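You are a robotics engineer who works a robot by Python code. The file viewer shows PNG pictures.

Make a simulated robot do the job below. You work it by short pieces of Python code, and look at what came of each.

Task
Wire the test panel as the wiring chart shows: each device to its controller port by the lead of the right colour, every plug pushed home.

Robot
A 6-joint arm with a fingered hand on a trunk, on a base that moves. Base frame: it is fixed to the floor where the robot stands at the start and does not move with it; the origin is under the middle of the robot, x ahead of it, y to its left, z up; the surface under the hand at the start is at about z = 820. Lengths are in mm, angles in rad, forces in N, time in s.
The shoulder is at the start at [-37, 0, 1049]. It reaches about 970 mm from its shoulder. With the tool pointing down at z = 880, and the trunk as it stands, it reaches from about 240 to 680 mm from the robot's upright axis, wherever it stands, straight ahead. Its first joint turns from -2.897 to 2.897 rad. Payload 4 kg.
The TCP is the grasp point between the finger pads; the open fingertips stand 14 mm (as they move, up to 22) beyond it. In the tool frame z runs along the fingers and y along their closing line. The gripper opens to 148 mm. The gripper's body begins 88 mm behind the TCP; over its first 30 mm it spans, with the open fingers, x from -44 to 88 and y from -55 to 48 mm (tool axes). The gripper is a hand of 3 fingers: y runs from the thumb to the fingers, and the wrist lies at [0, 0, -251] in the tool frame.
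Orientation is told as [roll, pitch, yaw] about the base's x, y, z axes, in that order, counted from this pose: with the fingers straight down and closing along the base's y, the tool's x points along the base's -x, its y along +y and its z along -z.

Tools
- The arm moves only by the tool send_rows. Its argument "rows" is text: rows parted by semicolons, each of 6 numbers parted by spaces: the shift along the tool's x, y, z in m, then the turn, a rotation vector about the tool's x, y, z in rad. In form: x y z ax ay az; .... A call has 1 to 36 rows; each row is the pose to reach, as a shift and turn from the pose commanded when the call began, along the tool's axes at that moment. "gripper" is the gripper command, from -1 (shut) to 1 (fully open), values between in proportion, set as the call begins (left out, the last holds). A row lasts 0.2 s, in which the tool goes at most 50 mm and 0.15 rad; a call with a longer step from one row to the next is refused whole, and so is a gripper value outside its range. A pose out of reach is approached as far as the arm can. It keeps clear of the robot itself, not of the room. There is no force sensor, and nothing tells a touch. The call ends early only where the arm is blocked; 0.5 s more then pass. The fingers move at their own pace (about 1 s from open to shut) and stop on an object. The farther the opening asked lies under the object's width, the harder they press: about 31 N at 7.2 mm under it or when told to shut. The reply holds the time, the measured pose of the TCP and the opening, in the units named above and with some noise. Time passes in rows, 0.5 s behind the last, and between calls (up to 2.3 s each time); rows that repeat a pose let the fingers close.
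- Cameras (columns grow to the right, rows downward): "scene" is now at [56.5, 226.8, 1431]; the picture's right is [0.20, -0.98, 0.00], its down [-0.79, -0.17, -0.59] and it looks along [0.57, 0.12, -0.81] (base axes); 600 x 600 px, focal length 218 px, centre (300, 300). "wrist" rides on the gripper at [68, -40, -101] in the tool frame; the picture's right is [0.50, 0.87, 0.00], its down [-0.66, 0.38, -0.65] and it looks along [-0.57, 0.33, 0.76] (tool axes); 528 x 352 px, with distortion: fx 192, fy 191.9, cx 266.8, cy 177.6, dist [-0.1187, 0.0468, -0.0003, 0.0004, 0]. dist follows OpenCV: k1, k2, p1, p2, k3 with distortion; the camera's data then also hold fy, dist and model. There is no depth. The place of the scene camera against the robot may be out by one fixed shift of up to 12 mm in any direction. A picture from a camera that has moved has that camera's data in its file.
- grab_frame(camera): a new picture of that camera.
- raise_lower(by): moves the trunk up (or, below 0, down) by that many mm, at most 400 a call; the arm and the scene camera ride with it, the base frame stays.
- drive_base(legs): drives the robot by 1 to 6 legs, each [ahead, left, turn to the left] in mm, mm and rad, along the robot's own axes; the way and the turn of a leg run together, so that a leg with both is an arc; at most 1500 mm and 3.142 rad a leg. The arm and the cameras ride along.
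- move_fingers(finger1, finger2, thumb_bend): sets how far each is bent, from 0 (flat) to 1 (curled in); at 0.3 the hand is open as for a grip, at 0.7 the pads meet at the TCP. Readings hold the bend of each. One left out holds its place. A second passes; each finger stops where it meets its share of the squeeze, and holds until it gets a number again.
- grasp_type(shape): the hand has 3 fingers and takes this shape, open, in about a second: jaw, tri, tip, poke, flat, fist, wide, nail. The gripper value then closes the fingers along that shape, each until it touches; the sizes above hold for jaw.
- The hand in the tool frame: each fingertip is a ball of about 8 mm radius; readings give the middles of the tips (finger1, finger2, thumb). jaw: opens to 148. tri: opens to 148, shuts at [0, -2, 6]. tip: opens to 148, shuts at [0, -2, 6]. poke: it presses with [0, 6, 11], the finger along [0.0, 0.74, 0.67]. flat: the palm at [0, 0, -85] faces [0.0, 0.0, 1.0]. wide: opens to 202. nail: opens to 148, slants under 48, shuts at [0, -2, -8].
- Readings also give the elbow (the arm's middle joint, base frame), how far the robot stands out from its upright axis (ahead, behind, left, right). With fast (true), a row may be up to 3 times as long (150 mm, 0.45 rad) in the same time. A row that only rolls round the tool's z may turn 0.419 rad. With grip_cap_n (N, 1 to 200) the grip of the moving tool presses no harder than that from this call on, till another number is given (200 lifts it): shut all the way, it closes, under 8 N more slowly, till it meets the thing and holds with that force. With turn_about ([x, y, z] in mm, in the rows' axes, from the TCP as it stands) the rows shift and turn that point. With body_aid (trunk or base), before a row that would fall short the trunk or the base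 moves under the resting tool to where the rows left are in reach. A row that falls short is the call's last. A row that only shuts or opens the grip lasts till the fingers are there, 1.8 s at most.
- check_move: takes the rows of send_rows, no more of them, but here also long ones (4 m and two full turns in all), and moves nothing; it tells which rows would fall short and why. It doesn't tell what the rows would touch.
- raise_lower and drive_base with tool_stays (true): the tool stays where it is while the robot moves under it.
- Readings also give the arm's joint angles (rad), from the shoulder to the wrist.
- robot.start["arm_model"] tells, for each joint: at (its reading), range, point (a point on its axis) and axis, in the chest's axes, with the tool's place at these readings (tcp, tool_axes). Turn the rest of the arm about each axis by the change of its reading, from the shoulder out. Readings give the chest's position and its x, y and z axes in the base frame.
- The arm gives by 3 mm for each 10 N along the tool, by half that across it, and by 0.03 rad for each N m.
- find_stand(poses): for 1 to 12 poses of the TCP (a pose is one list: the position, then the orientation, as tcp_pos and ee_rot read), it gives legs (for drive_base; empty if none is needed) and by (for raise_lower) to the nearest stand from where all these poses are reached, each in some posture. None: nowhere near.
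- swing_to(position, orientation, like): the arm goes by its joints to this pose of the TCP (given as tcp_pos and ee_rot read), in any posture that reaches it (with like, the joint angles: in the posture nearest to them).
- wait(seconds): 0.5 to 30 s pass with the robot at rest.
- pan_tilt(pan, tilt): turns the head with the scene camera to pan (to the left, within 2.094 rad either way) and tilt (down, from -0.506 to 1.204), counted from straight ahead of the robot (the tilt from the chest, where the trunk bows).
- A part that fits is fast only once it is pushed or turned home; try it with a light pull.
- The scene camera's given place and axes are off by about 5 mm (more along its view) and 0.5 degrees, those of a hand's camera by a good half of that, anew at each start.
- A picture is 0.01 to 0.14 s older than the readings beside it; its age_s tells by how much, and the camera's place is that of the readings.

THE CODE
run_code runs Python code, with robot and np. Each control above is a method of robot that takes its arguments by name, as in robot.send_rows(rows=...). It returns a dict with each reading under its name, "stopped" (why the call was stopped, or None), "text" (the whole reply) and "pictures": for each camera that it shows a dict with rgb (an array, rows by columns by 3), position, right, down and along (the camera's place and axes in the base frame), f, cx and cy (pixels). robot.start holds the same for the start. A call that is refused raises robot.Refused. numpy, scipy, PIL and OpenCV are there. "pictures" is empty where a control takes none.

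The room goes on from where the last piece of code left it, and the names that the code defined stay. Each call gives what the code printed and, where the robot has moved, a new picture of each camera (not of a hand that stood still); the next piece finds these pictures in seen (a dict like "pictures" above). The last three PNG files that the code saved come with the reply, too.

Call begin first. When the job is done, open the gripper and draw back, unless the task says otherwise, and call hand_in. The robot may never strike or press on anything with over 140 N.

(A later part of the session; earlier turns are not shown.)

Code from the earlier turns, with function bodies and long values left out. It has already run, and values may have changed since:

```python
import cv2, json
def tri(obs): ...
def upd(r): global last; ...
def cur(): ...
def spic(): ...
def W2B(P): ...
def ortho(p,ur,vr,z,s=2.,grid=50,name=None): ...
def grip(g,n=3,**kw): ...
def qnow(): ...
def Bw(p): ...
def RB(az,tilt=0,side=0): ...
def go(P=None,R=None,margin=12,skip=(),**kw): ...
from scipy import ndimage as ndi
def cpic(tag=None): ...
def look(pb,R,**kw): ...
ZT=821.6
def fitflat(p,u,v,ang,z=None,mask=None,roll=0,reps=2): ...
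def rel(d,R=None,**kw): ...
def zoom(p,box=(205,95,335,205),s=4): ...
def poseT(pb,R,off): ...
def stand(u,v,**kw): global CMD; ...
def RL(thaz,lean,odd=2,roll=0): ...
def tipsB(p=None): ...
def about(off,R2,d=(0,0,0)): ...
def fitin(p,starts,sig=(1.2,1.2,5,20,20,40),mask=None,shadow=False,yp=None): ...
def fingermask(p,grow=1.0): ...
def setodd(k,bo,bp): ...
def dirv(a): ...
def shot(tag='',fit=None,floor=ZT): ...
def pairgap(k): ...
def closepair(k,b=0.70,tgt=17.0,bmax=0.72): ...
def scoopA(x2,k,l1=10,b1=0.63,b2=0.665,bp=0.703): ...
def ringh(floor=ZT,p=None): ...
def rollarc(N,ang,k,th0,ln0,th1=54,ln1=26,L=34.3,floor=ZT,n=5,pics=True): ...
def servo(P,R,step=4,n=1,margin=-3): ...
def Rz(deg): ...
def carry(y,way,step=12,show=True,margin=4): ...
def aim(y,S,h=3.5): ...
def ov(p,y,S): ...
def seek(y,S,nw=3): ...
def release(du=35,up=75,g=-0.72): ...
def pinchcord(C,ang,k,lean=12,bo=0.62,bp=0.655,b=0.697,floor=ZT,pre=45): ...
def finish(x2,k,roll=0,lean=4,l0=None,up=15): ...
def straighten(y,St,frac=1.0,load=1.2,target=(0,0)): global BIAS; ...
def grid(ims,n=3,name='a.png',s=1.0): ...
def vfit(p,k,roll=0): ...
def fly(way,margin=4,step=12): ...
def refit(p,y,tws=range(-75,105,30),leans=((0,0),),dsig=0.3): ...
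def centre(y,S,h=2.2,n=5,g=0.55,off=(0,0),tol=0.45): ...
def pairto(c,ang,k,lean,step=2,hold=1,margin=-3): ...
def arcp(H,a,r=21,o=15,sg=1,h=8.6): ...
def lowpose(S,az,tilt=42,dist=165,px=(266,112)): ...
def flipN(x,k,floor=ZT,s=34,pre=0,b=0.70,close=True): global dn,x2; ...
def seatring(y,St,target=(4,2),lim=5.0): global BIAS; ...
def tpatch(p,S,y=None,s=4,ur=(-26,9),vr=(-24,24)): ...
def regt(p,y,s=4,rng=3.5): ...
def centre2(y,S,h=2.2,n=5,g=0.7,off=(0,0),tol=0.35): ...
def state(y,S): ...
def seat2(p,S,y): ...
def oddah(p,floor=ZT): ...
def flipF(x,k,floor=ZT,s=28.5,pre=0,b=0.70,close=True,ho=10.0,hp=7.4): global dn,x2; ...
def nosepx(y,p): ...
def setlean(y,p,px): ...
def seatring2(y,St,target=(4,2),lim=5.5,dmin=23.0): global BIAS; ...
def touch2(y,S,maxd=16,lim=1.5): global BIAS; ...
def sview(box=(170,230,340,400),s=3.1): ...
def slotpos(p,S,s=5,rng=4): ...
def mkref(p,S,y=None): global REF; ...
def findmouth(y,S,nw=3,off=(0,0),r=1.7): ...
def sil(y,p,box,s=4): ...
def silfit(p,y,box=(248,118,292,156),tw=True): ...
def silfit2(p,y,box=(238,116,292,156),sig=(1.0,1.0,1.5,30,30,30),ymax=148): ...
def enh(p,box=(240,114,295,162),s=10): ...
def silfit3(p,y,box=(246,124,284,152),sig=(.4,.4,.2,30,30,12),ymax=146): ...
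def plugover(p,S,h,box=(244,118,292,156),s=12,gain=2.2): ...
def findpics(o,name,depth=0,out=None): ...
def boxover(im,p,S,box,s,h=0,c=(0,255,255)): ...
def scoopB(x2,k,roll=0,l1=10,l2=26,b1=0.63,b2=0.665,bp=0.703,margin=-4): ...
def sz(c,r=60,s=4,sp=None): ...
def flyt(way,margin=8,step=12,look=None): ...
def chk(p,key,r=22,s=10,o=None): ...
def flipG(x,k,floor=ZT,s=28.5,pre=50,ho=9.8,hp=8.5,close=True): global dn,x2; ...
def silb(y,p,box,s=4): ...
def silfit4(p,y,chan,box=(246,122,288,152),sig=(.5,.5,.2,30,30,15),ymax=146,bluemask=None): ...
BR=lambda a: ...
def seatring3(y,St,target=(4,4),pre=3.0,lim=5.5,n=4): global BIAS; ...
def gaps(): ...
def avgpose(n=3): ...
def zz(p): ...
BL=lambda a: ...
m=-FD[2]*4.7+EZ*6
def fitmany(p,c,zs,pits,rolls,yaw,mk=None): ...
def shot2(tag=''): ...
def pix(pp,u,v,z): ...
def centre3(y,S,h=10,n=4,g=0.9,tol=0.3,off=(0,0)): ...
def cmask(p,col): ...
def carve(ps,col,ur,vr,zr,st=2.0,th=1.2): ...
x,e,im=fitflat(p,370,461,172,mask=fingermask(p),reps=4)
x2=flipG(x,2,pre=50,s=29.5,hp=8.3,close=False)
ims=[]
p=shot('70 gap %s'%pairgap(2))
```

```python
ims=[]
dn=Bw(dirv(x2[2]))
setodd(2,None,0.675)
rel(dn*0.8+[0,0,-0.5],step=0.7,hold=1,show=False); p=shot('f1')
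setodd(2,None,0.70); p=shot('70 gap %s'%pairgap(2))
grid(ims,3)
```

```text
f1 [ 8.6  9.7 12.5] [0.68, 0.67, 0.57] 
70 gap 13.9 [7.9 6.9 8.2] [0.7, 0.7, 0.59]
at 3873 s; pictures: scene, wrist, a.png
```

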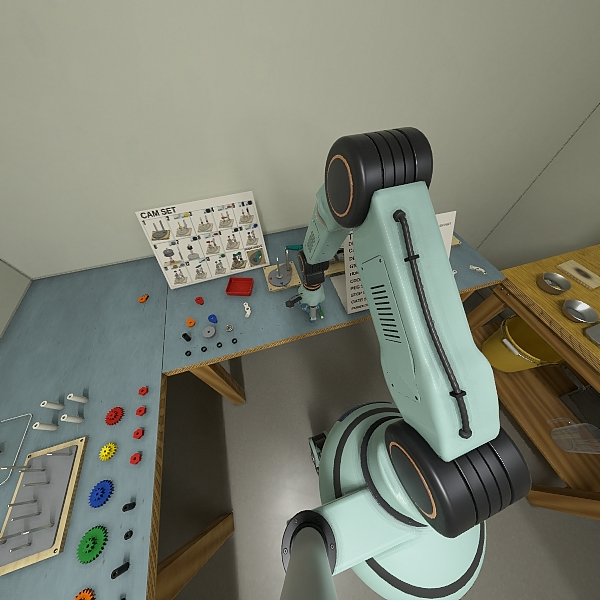

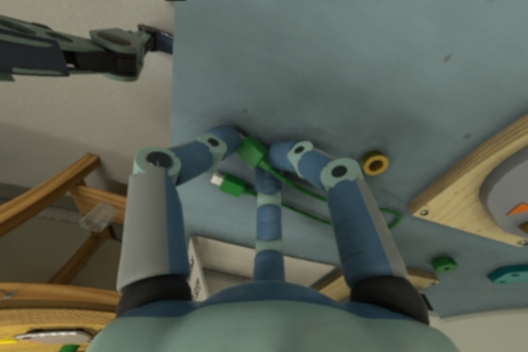

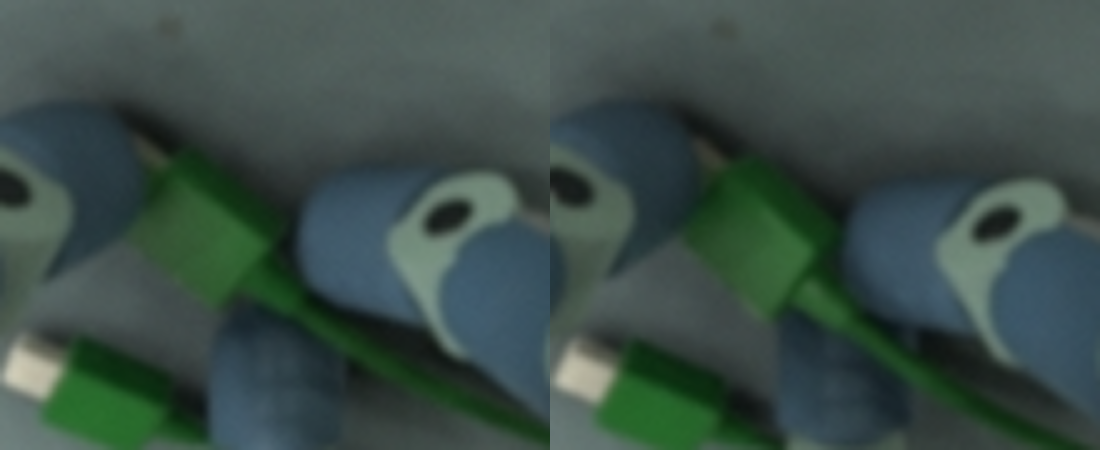

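```python
ims=[]
setodd(2,0.56,None); shot('56')
go(*about(m,RL(x2[2],10,2,0),(0,0,2)),astep=0.04,step=2,hold=1,show=False,margin=-4,skip=('table',)); setodd(2,None,0.704); shot('10 gap %s'%pairgap(2))
go(*about(m,RL(x2[2],28,2,0),(0,0,4)),astep=0.05,step=2,hold=1,show=False,margin=3,skip=('table',)); shot('28')
for b in (0.58,0.60,0.615):
    setodd(2,b,None); shot(str(b))
print(gaps())
grid(ims,3)
```

```text
56 [7.7 8.1 8.6] [0.7, 0.7, 0.56] 
10 gap 14.1 [ 9.5 10.  15.8] [0.7, 0.7, 0.56] 
28 [13.8 14.4 32.4] [0.7, 0.7, 0.56] 
0.58 [13.8 14.5 31.8] [0.7, 0.7, 0.57] 
0.6 [16.  14.9 27.5] [0.71, 0.7, 0.61] 
0.615 [13.2 14.2 27.4] [0.69, 0.7, 0.61] 
(array([15. , 29.5, 30.3]), [0.69, 0.7, 0.61])
at 3881 s; pictures: scene, wrist, a.png
```

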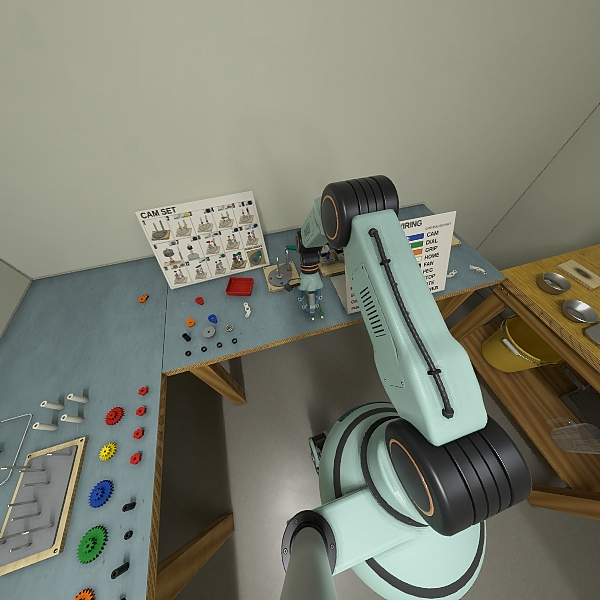

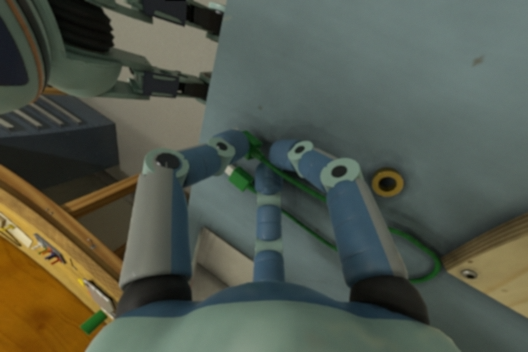

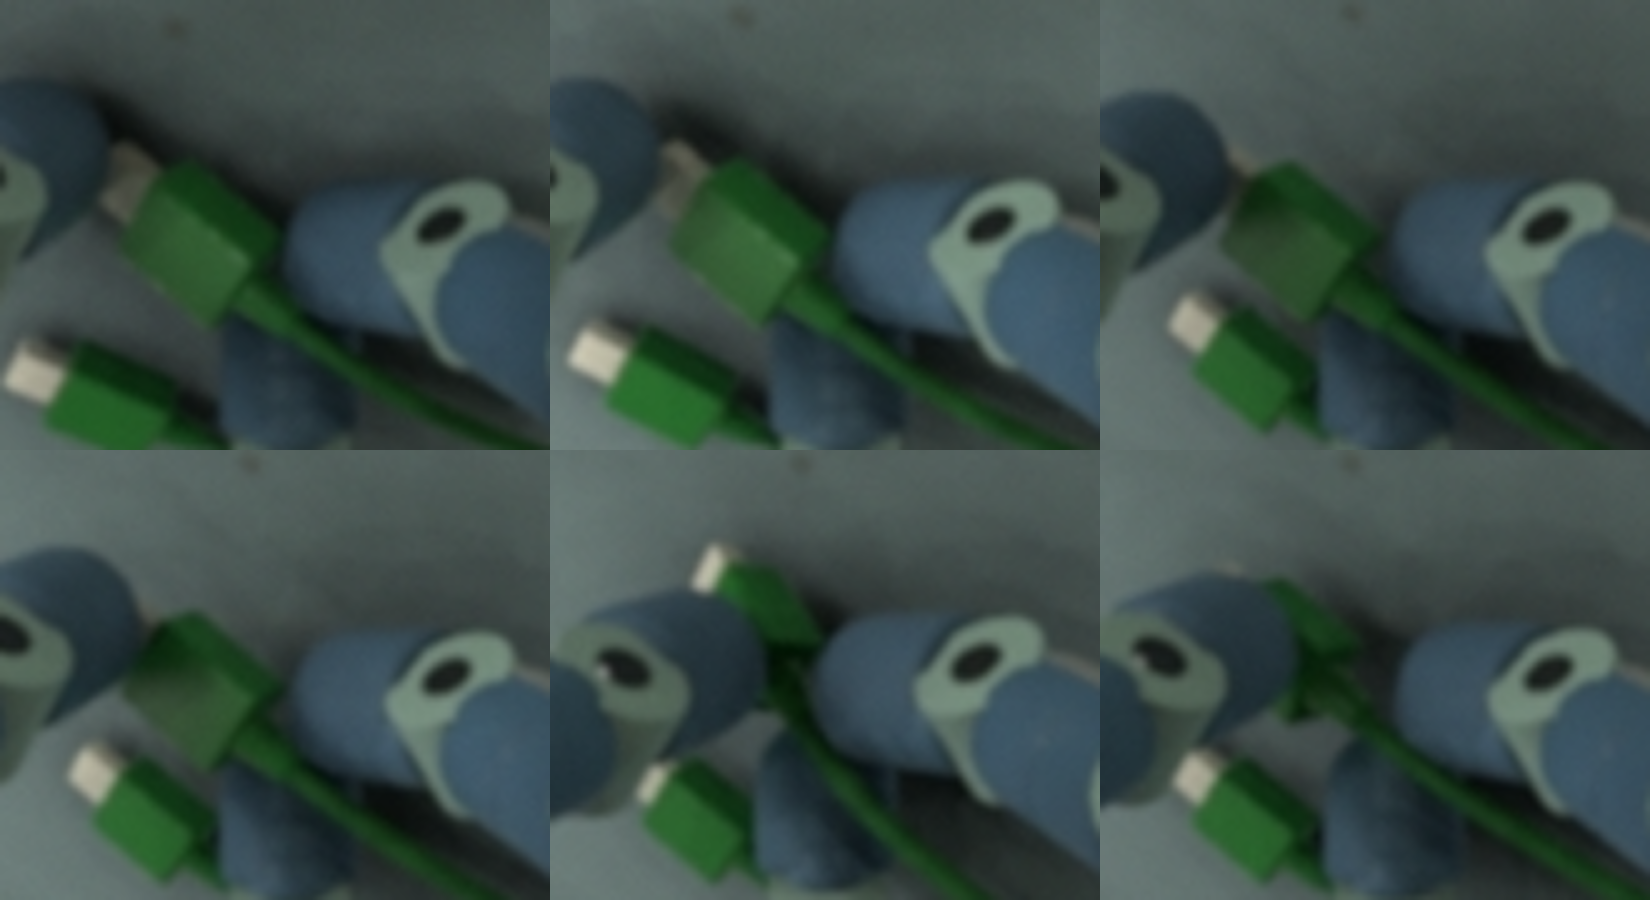

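```python
ims=[]
setodd(2,0.63,0.704); shot('63')
rel(dn*2+[0,0,5],step=2,show=False); setodd(2,0.648,None); shot('648')
rel(dn*3+[0,0,6],step=2,show=False); setodd(2,0.666,None); shot('666')
print(gaps())
grid(ims,3)
```

```text
63 [13.2 14.2 25.7] [0.69, 0.7, 0.64] 
648 [18.4 19.5 29.9] [0.69, 0.7, 0.65] 
666 [24.4 25.5 34.2] [0.69, 0.7, 0.67] 
(array([15. , 20.2, 20.7]), [0.69, 0.7, 0.67])
at 3886 s; pictures: scene, wrist, a.png
```

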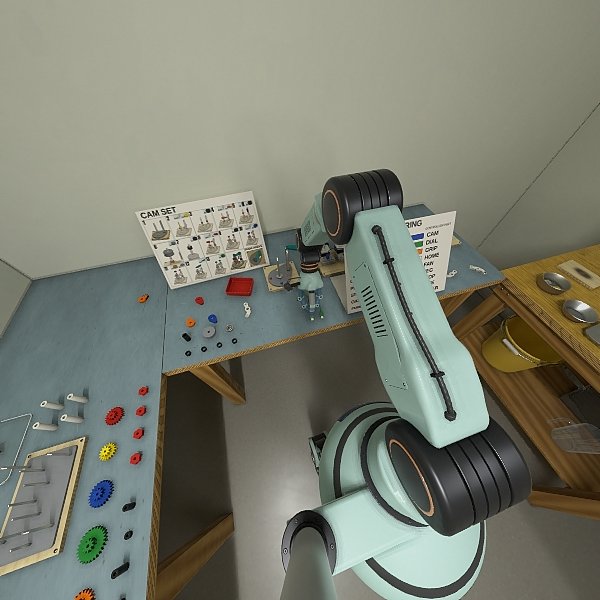

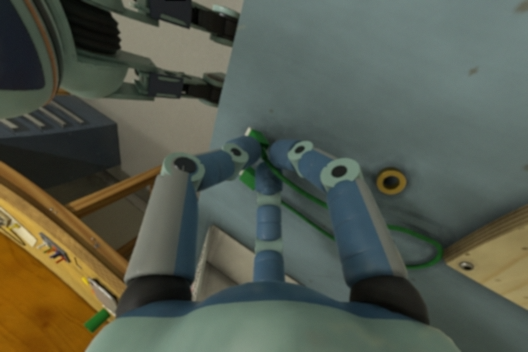

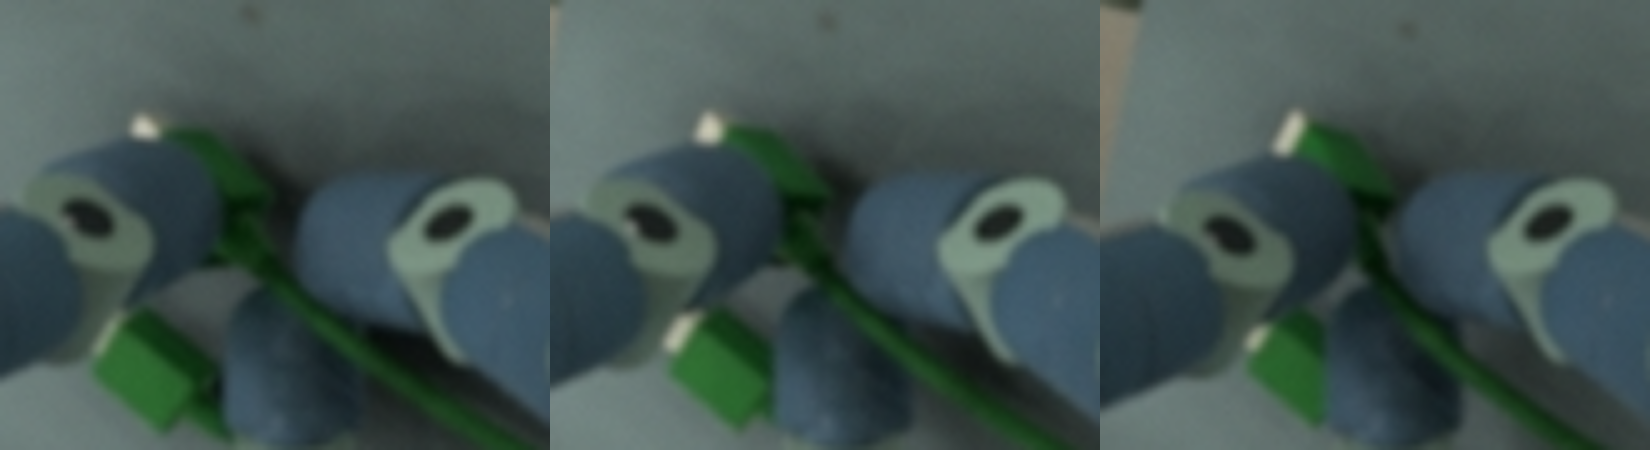

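```python
ims=[]
GR=lambda a:(a[...,1]-0.5*a[...,0]-0.5*a[...,2])
rel([0,0,6],step=2,show=False); setodd(2,0.68,None); shot('68'); print(gaps())
grip(-0.96,4,grip_cap_n=200); shot('c'); print(gaps())
rel([0,0,10],step=3,show=False); go(*about([0,0,6],RL(x2[2],0,2),(0,0,8)),astep=0.06,hold=2,show=False,margin=2); p=shot('held')
def fmaskG(p):
    g=fingermask(p,1.5); im=cv2.GaussianBlur(p['rgb'].astype(np.float32),(0,0),0.7); r,gg,b=im[...,0],im[...,1],im[...,2]
    bl=(b>gg*0.97)&~g
    return ~ndi.binary_dilation(bl,iterations=1)
y,e,im,al=fitin(p,[(0,0,29,lx,ly,t) for lx,ly in [(0,-15),(5,-20),(-5,-10)] for t in (-25,0,25)],mask=fmaskG(p),sig=(1.5,1.5,1.5,20,20,40))
for a in al[:3]: print(a)
ims.append(cv2.resize(im[:,:im.shape[1]//2],(550,450)))
y1=silfit4(p,y,GR,bluemask=~fingermask(p,1.0),sig=(1,1,.2,30,30,15)); ims.append(silfit4.dbg)
grid(ims,3)
```

```text
68 [29.8 31.  37.5] [0.7, 0.7, 0.68] 
(array([14.1, 16. , 16.9]), [0.7, 0.7, 0.68])
c [28.4 29.7 36.4] [0.68, 0.69, 0.7] 
(array([19.6, 16.9, 17.6]), [0.68, 0.69, 0.7])
held [50.8 50.1 50.7] [0.69, 0.69, 0.69] 
(np.float64(4.5), [-1.0, 1.9, 28.0, -12.5, -15.9, 10.7])
(np.float64(4.6), [-0.6, 1.6, 27.7, -13.3, -15.1, 8.4])
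(np.float64(4.6), [0.4, 0.2, 29.2, -15.3, -12.6, 37.1])
silfit4 [ -1.1   1.9  28.  -12.  -17.5 -16.1] 0.94 [377.8 453.  839.4] lean u,v [-19.   -8.1] yaw -84.0
at 3893 s; pictures: scene, wrist, a.png
```

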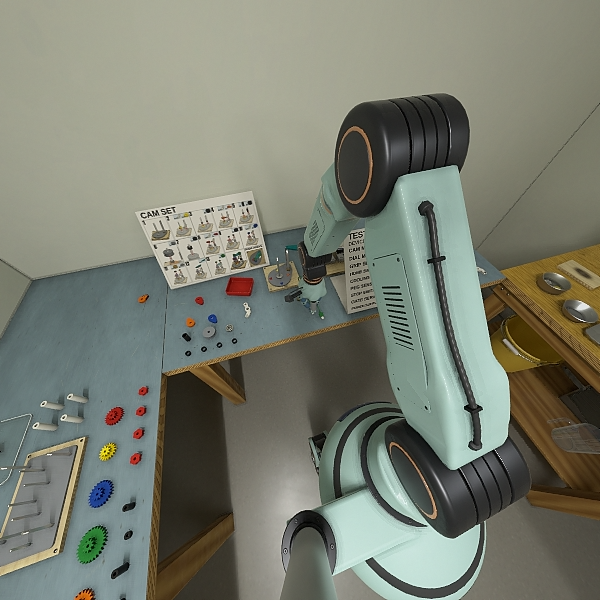

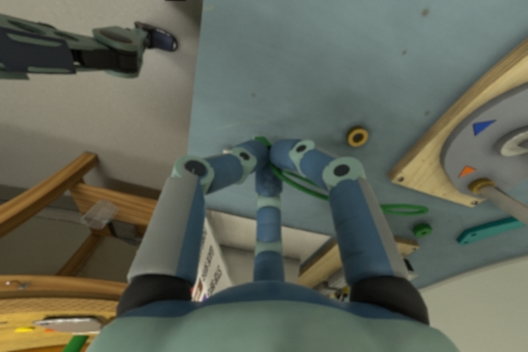

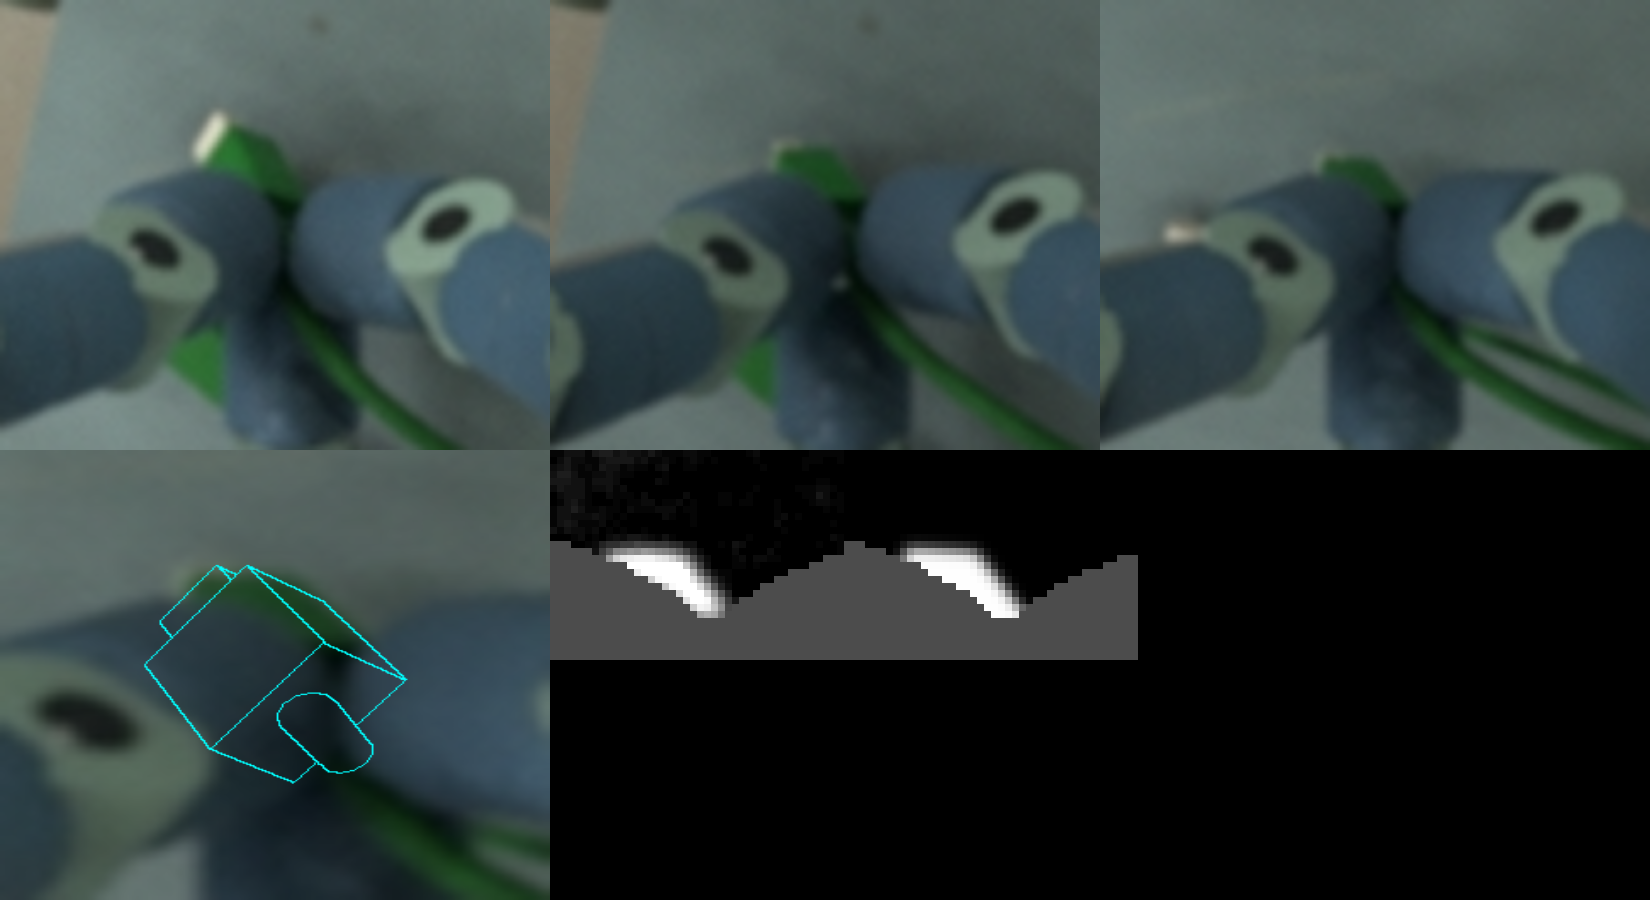

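```python
ims=[]
y=np.array([-0.5,1.2,28,-12,-16.5,-18.]); St=np.array([392,472,ZT])
y,p=seatring3(y,St,target=(10,5),pre=2.5,lim=6.0,n=5); print(gaps())
y1=silfit4(p,y,GR,bluemask=~fingermask(p,1.0),sig=(1,1,.2,30,30,25)); ims.append(silfit4.dbg); ov(p,y1,St)
grid(ims,3)
```

```text
Traceback (most recent call last):
  File "code634", line 3, in <module>
    y,p=seatring3(y,St,target=(10,5),pre=2.5,lim=6.0,n=5); print(gaps())
        ~~~~~~~~~^^^^^^^^^^^^^^^^^^^^^^^^^^^^^^^^^^^^^^^^
  File "code500", line 5, in seatring3
    p=place(y,St+[0,0,4],cpic(),uprightR(y,CMD[1])); y,im=ifit(p,y)
  File "code143", line 19, in place
    go(*about(nose(y),R,Bw(tgt-n)),step=step,astep=0.08,hold=3,show=False,margin=margin); return cpic()
    ~~^^^^^^^^^^^^^^^^^^^^^^^^^^^^^^^^^^^^^^^^^^^^^^^^^^^^^^^^^^^^^^^^^^^^^^^^^^^^^^^^^^
  File "code23", line 17, in go
    if not s['ok'] or s['clear'][0]<margin: raise RuntimeError('path check: %s'%s)
                                            ^^^^^^^^^^^^^^^^^^^^^^^^^^^^^^^^^^^^^^
RuntimeError: path check: {'ok': np.False_, 'why': '', 'q': array([-0. ,  0.6,  0. ,  2.2,  2.1,  0.2, -1.9]), 'clear': (32.6, 'table', 'tip'), 'jm': np.float64(0.36), 'dq': np.float64(0.78)}
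at 3893 s; pictures: none, as the robot has not moved
```

```python
ims=[]
stand(-165,434,tool_stays=True); print(np.round(W2B(cur()[0]),1), np.round(qnow(),2))
rel([0,0,0],hold=1,show=False); p=cpic(); y=silfit4(p,y,GR,bluemask=~fingermask(p,1.0),sig=(1,1,.2,30,30,25))
y,p=seatring3(y,St,target=(10,5),pre=2.5,lim=6.0,n=5); print(gaps())
y1=silfit4(p,y,GR,bluemask=~fingermask(p,1.0),sig=(1,1,.2,30,30,25)); ims.append(silfit4.dbg); ov(p,y1,St)
grid(ims,3)
```

```text
stand [-161.   436.2    0.2] None []
[389. 461. 879.] [-0.   0.8  0.   1.6 -0.   0.7  0.2]
silfit4 [ -0.7   1.1  28.  -12.4 -15.9 -19.8] 0.74 [378.8 453.6 838.7] lean u,v [-17.7  -8.9] yaw -80.1
fit [ -0.7   1.1  28.  -12.4 -14.  -17. ] 1.4 [392.5 471.6 825.3] lean u,v [ 1.8 -0.2] yaw -84.4
[(3.0, 0.8), (0.2, -0.5), (-0.2, 0.4), (-1.7, 0.3), (-1.6, 1.9), (-2.5, 2.4), (-2.6, 3.7)]
fit [ -0.7   1.2  26.4 -12.6 -14.8 -15.9] 1.6 [391.1 472.3 820.1] lean u,v [ 1.  -0.3] yaw -85.3
[(-2.2, 2.4), (-2.5, 3.4), (-2.0, 5.3), (-2.3, 6.2)]
[(np.float64(2.6), [-0.5, 2.3, 25.6, 12.1, 8.0, -14.4]), (np.float64(3.0), [-1.0, 0.7, 26.1, 0.7, -13.1, -18.8]), (np.float64(3.0), [-1.0, 0.8, 26.3, 0.4, -13.1, -18.8])]
(array([14.7, 15.7, 17.2]), [0.7, 0.69, 0.69])
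silfit4 [ -0.9   1.9  25.6   0.3 -18.6 165.1] 2.43 [377.8 469.  830.3] lean u,v [-24.1  -5. ] yaw -86.0
at 3913 s; pictures: scene, wrist, a.png
```

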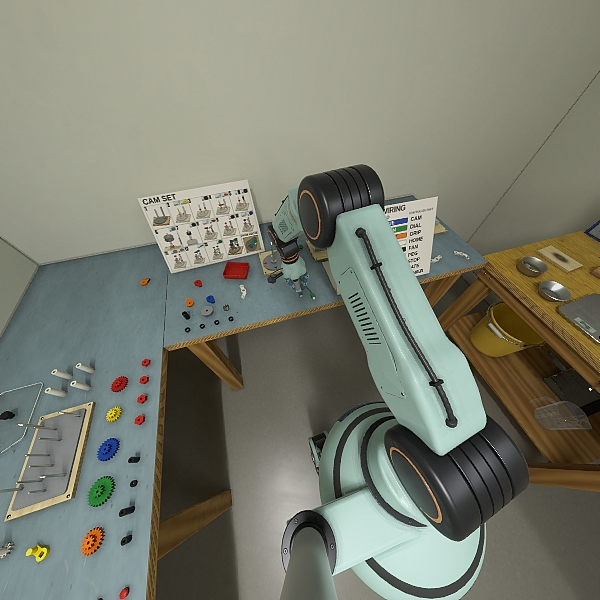

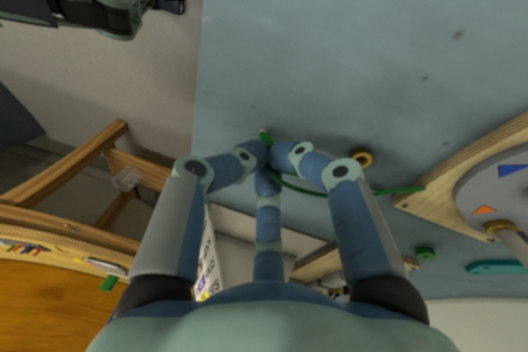

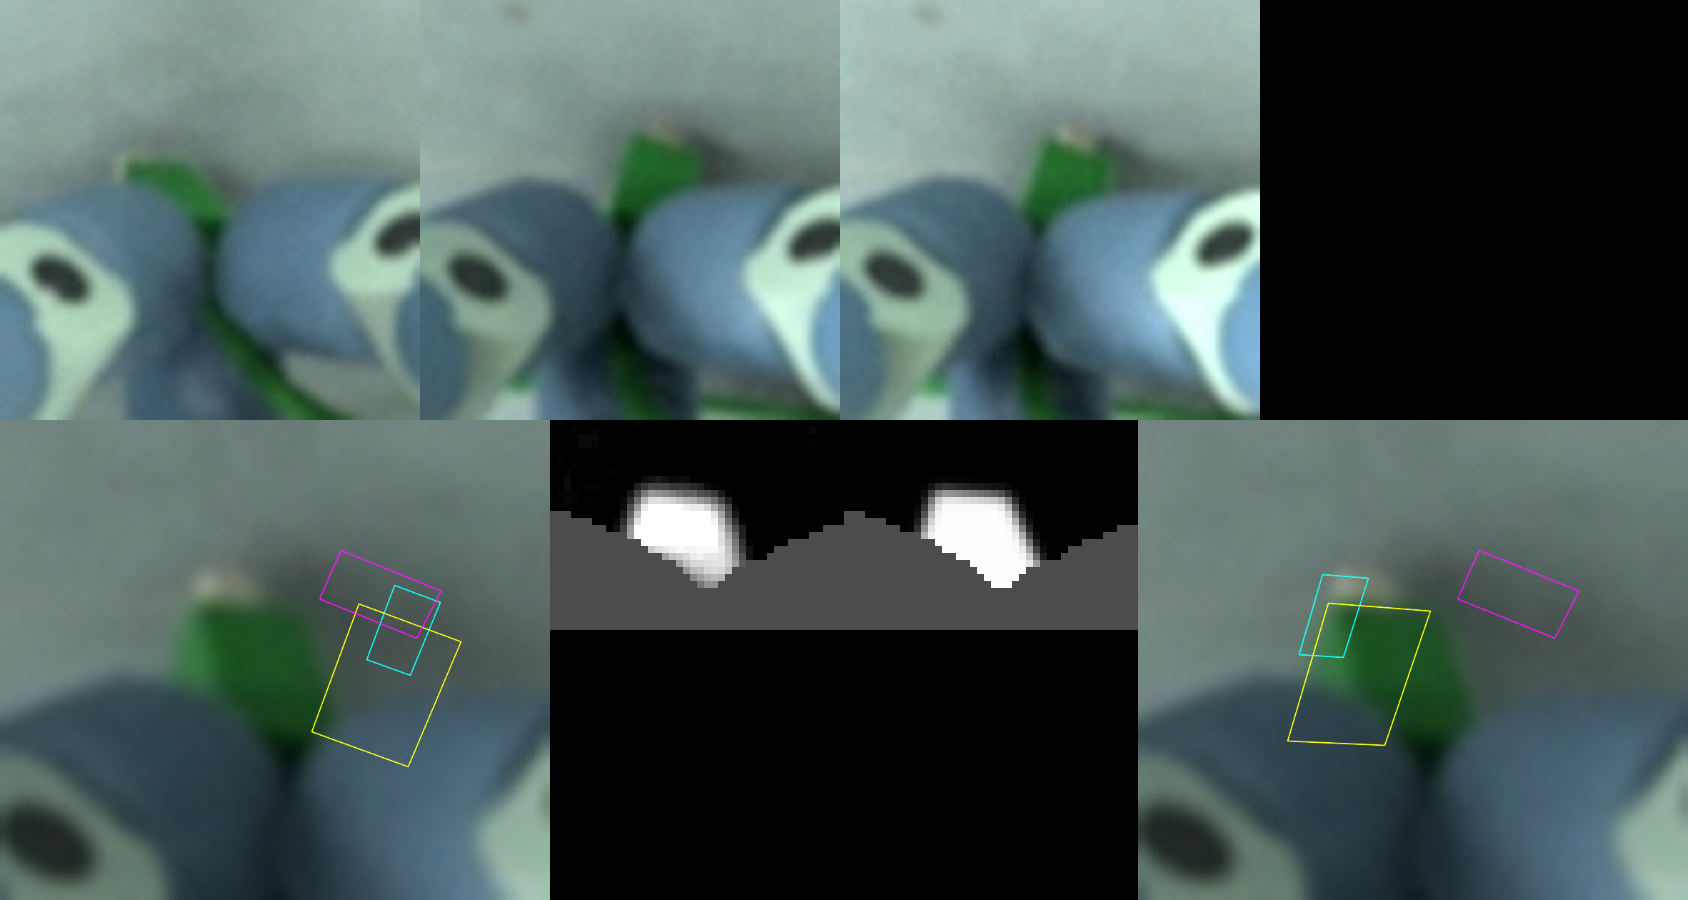

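```python
ims=[]
y=np.array([-0.7,1.5,25.8,0.3,-16.5,-16.])
p=flyt([((410,450,920),-71,0),((420,425,1020),-71,0),((410,410,1130),-71,0),((400,410,1260),-71,0)],step=12,look=(410,420,950))
grid(ims,3)
```

```text
at 3924 s; pictures: scene, wrist, a.png
```

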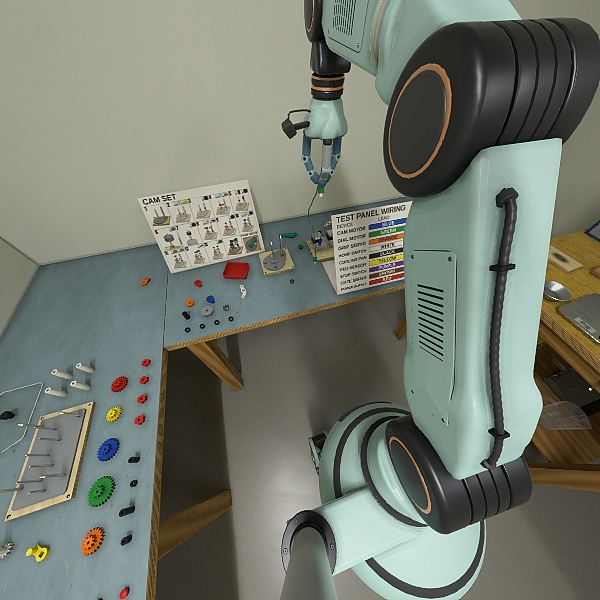

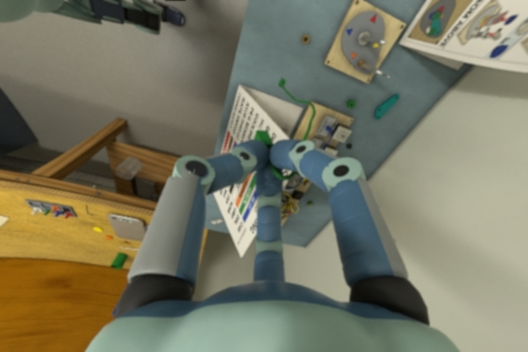

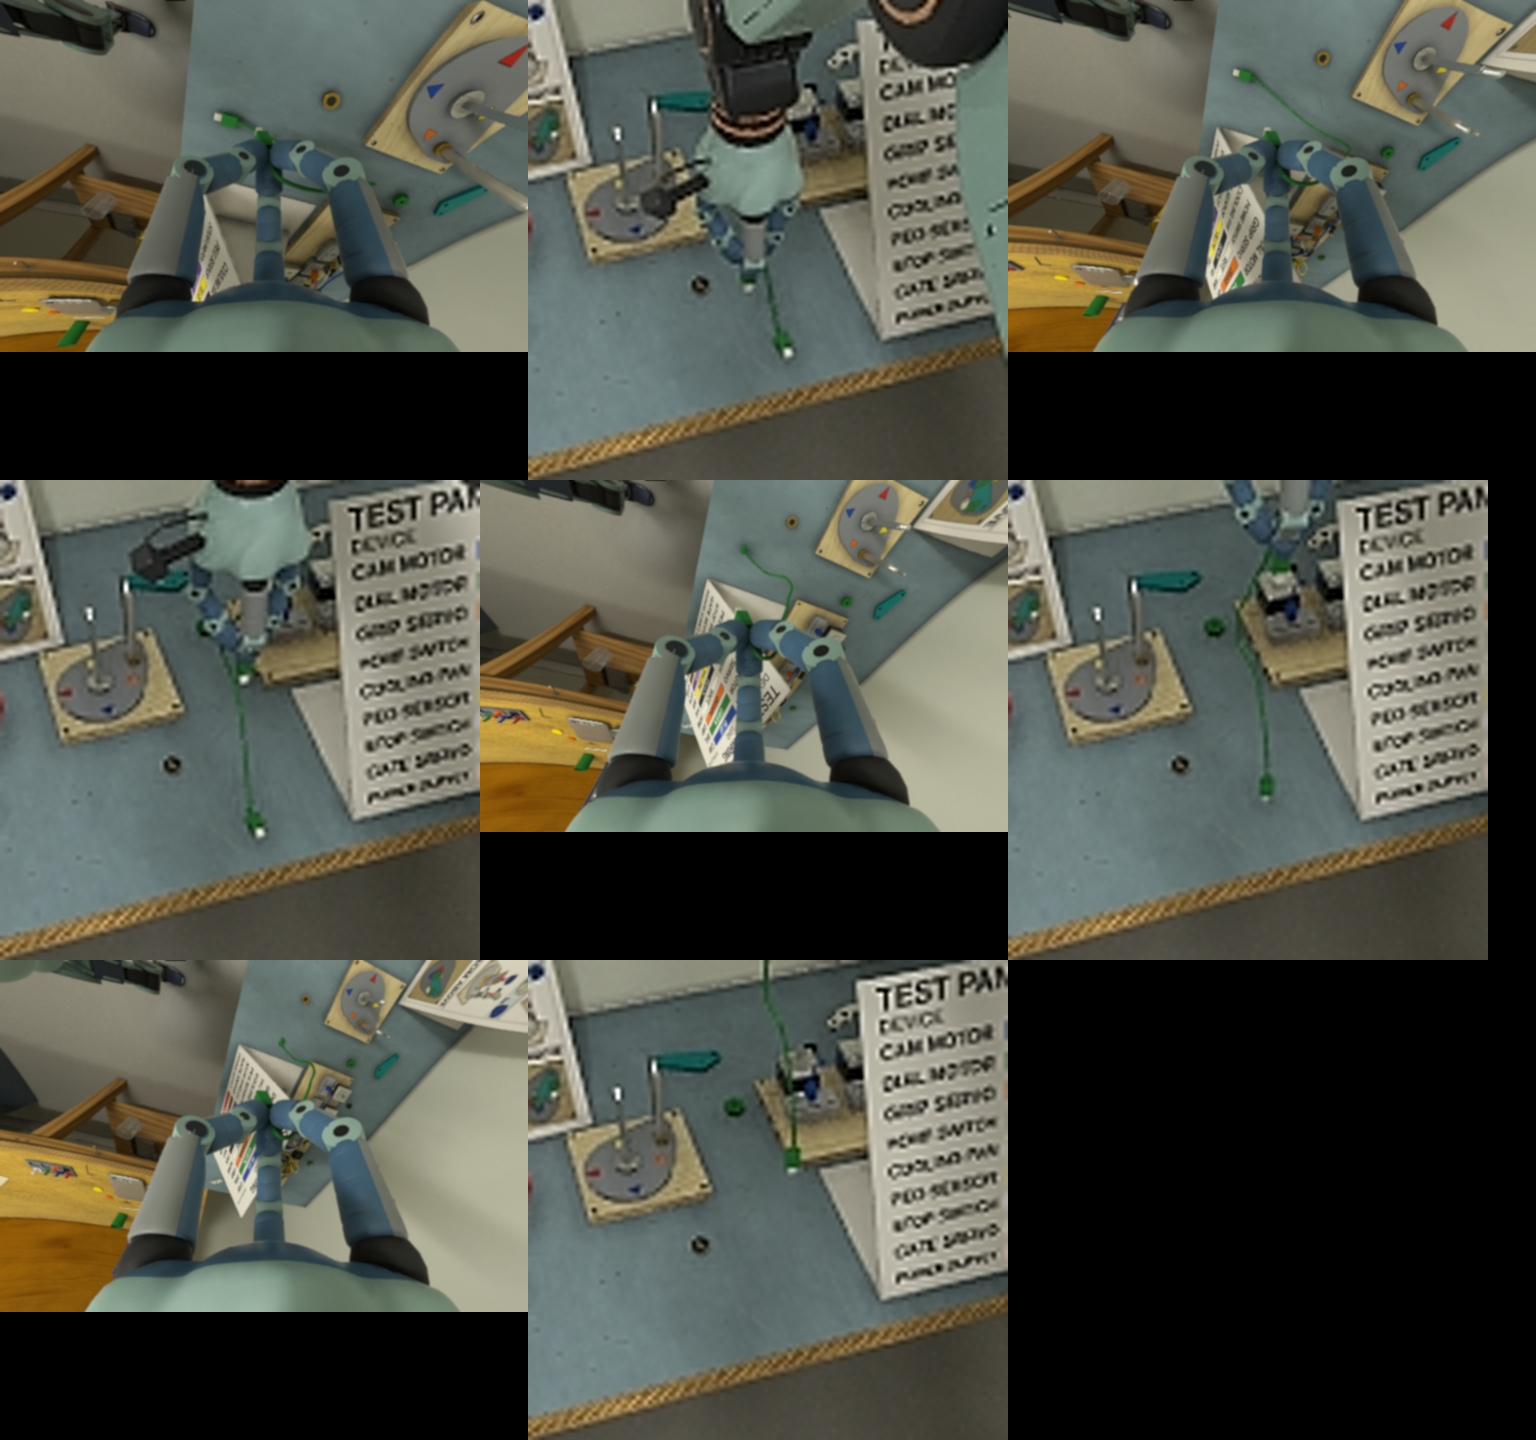

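```python
ims=[]
sp=spic(); p=cpic()
X,r_=tri([(p,282,83),(sp,314,259)]); print(np.round(W2B(X),0),r_, np.round(tipsB(p).mean(0),0))
y=silfit4(p,y,GR,bluemask=~fingermask(p,1.0),sig=(.5,.5,.2,30,30,15)); print(gaps())
stand(-60,410,tool_stays=True); stand(162,410)
print(np.round(W2B(cur()[0]),0)); p=cpic(); ims.append(p['rgb'].copy()); sz((620,400,1050),r=100,s=2)
grid(ims,3)
```

```text
[427. 399. 986.] [[-0.2, 0.4], [-0.2, 0.1]] [ 398.  409. 1260.]
silfit4 [ -1.1   1.1  25.8   2.2 -22.6 -18.7] 2.84 [ 386.3  411.  1228.4] lean u,v [-21.4   6.1] yaw -83.9
(array([15.1, 15.7, 16.4]), [0.69, 0.69, 0.69])
stand [-68.2 406.3   0.2] None []
stand [166.  413.4   0.2] None []
[ 630.  413. 1266.]
at 3930 s; pictures: scene, wrist, a.png
```

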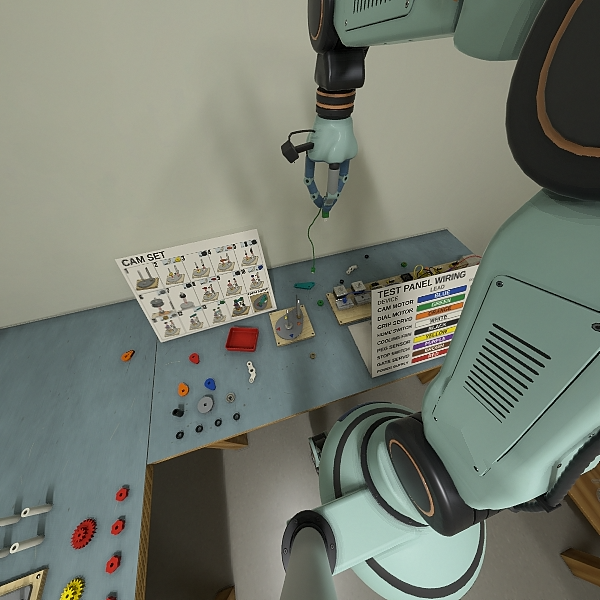

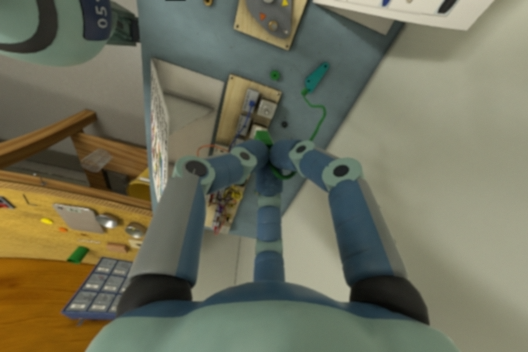

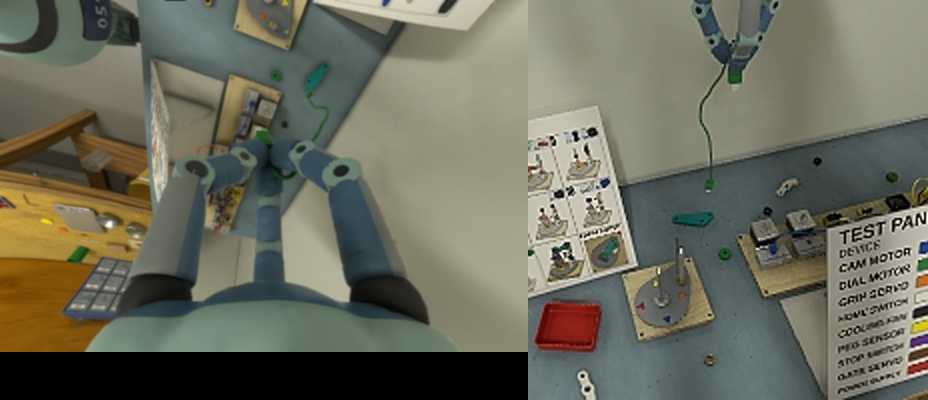

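```python
ims=[]
p=flyt([((745,385,1262),-85,0)],step=12)
stand(162,110); upd(robot.pan_tilt(pan=-0.45,tilt=0.95)); print(np.round(W2B(cur()[0]),0))
p=flyt([((775,30,1230),-115,0),((780,22,1150),-115,0)],step=12)
upd(robot.wait(seconds=1.5)); sp=spic(); p=cpic(); ims.append(p['rgb'].copy()); sz((790,10,900),r=70,s=3,sp=sp)
grid(ims,3)
```

```text
stand [160.5 109.3   0.2] None []
[ 743.   84. 1266.]
at 3946 s; pictures: scene, wrist, a.png
```

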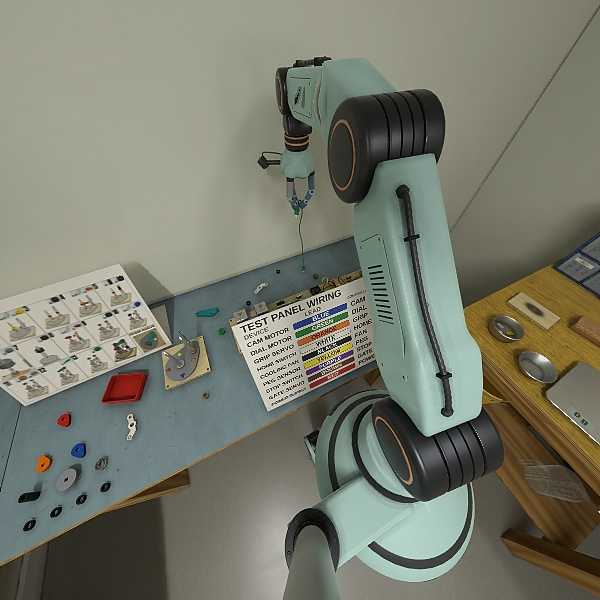

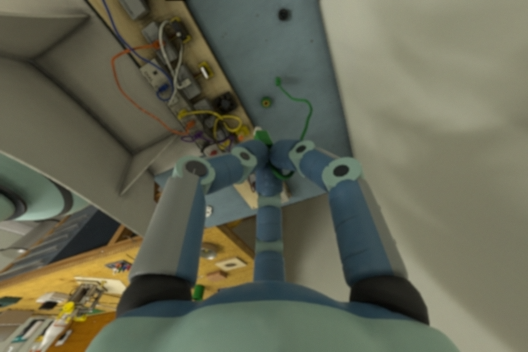

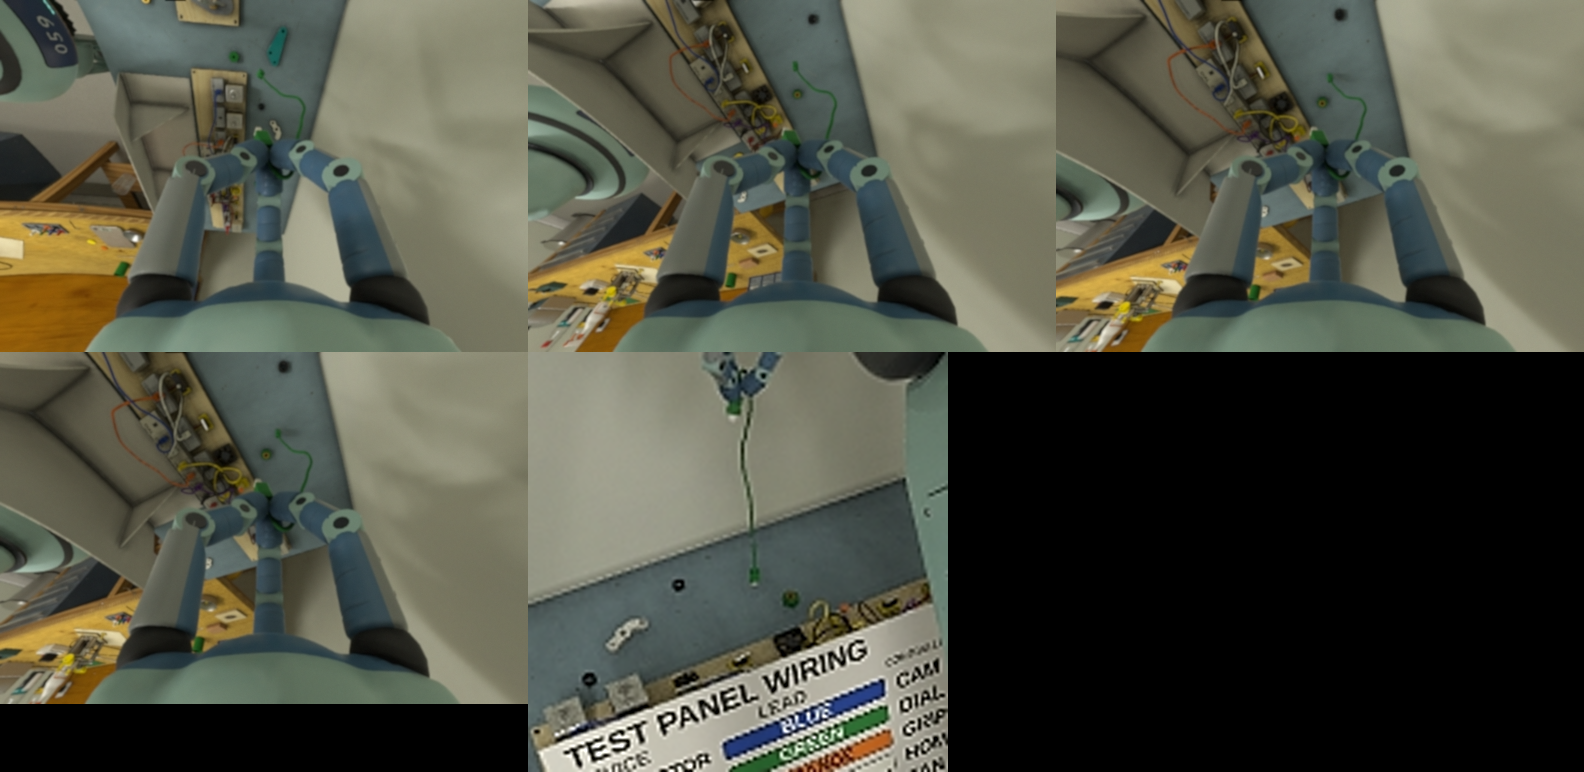

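```python
ims=[]
X,r_=tri([(p,278.5,80.5),(sp,303.3,269)]); Xb_=W2B(X); ring=tipsB(p).mean(0); print(np.round(Xb_,0),r_, np.round(ring,0))
ims.append(zoom(p,(250,50,330,130),6))
off=Xb_-ring; d=dirv(128)
c0=np.array([803,-8,ZT+20.])-off   # nose just above the table
print(np.round(c0))
way=[(c0,-115,0),(c0+d*18+[0,0,-9],-115,0),(c0+d*45+[0,0,-20],-116,0),(c0+d*85+[0,0,-40],-120,0)]
for w in way:
    R=RB(w[1],0); go(poseT(w[0],R,[0,0,6]),R,step=6,astep=0.05,hold=2,show=False,margin=8); p=cpic(); ims.append(cv2.resize(p['rgb'][20:220,180:400],None,fx=2.4,fy=2.4,interpolation=cv2.INTER_CUBIC))
sz((780,30,860),r=60,s=4)
grid(ims,3)
```

```text
[788.  -7. 864.] [[0.4, 2.3], [-1.0, 0.4]] [ 778.   22. 1150.]
[ 793.   21. 1128.]
at 3953 s; pictures: scene, wrist, a.png
```

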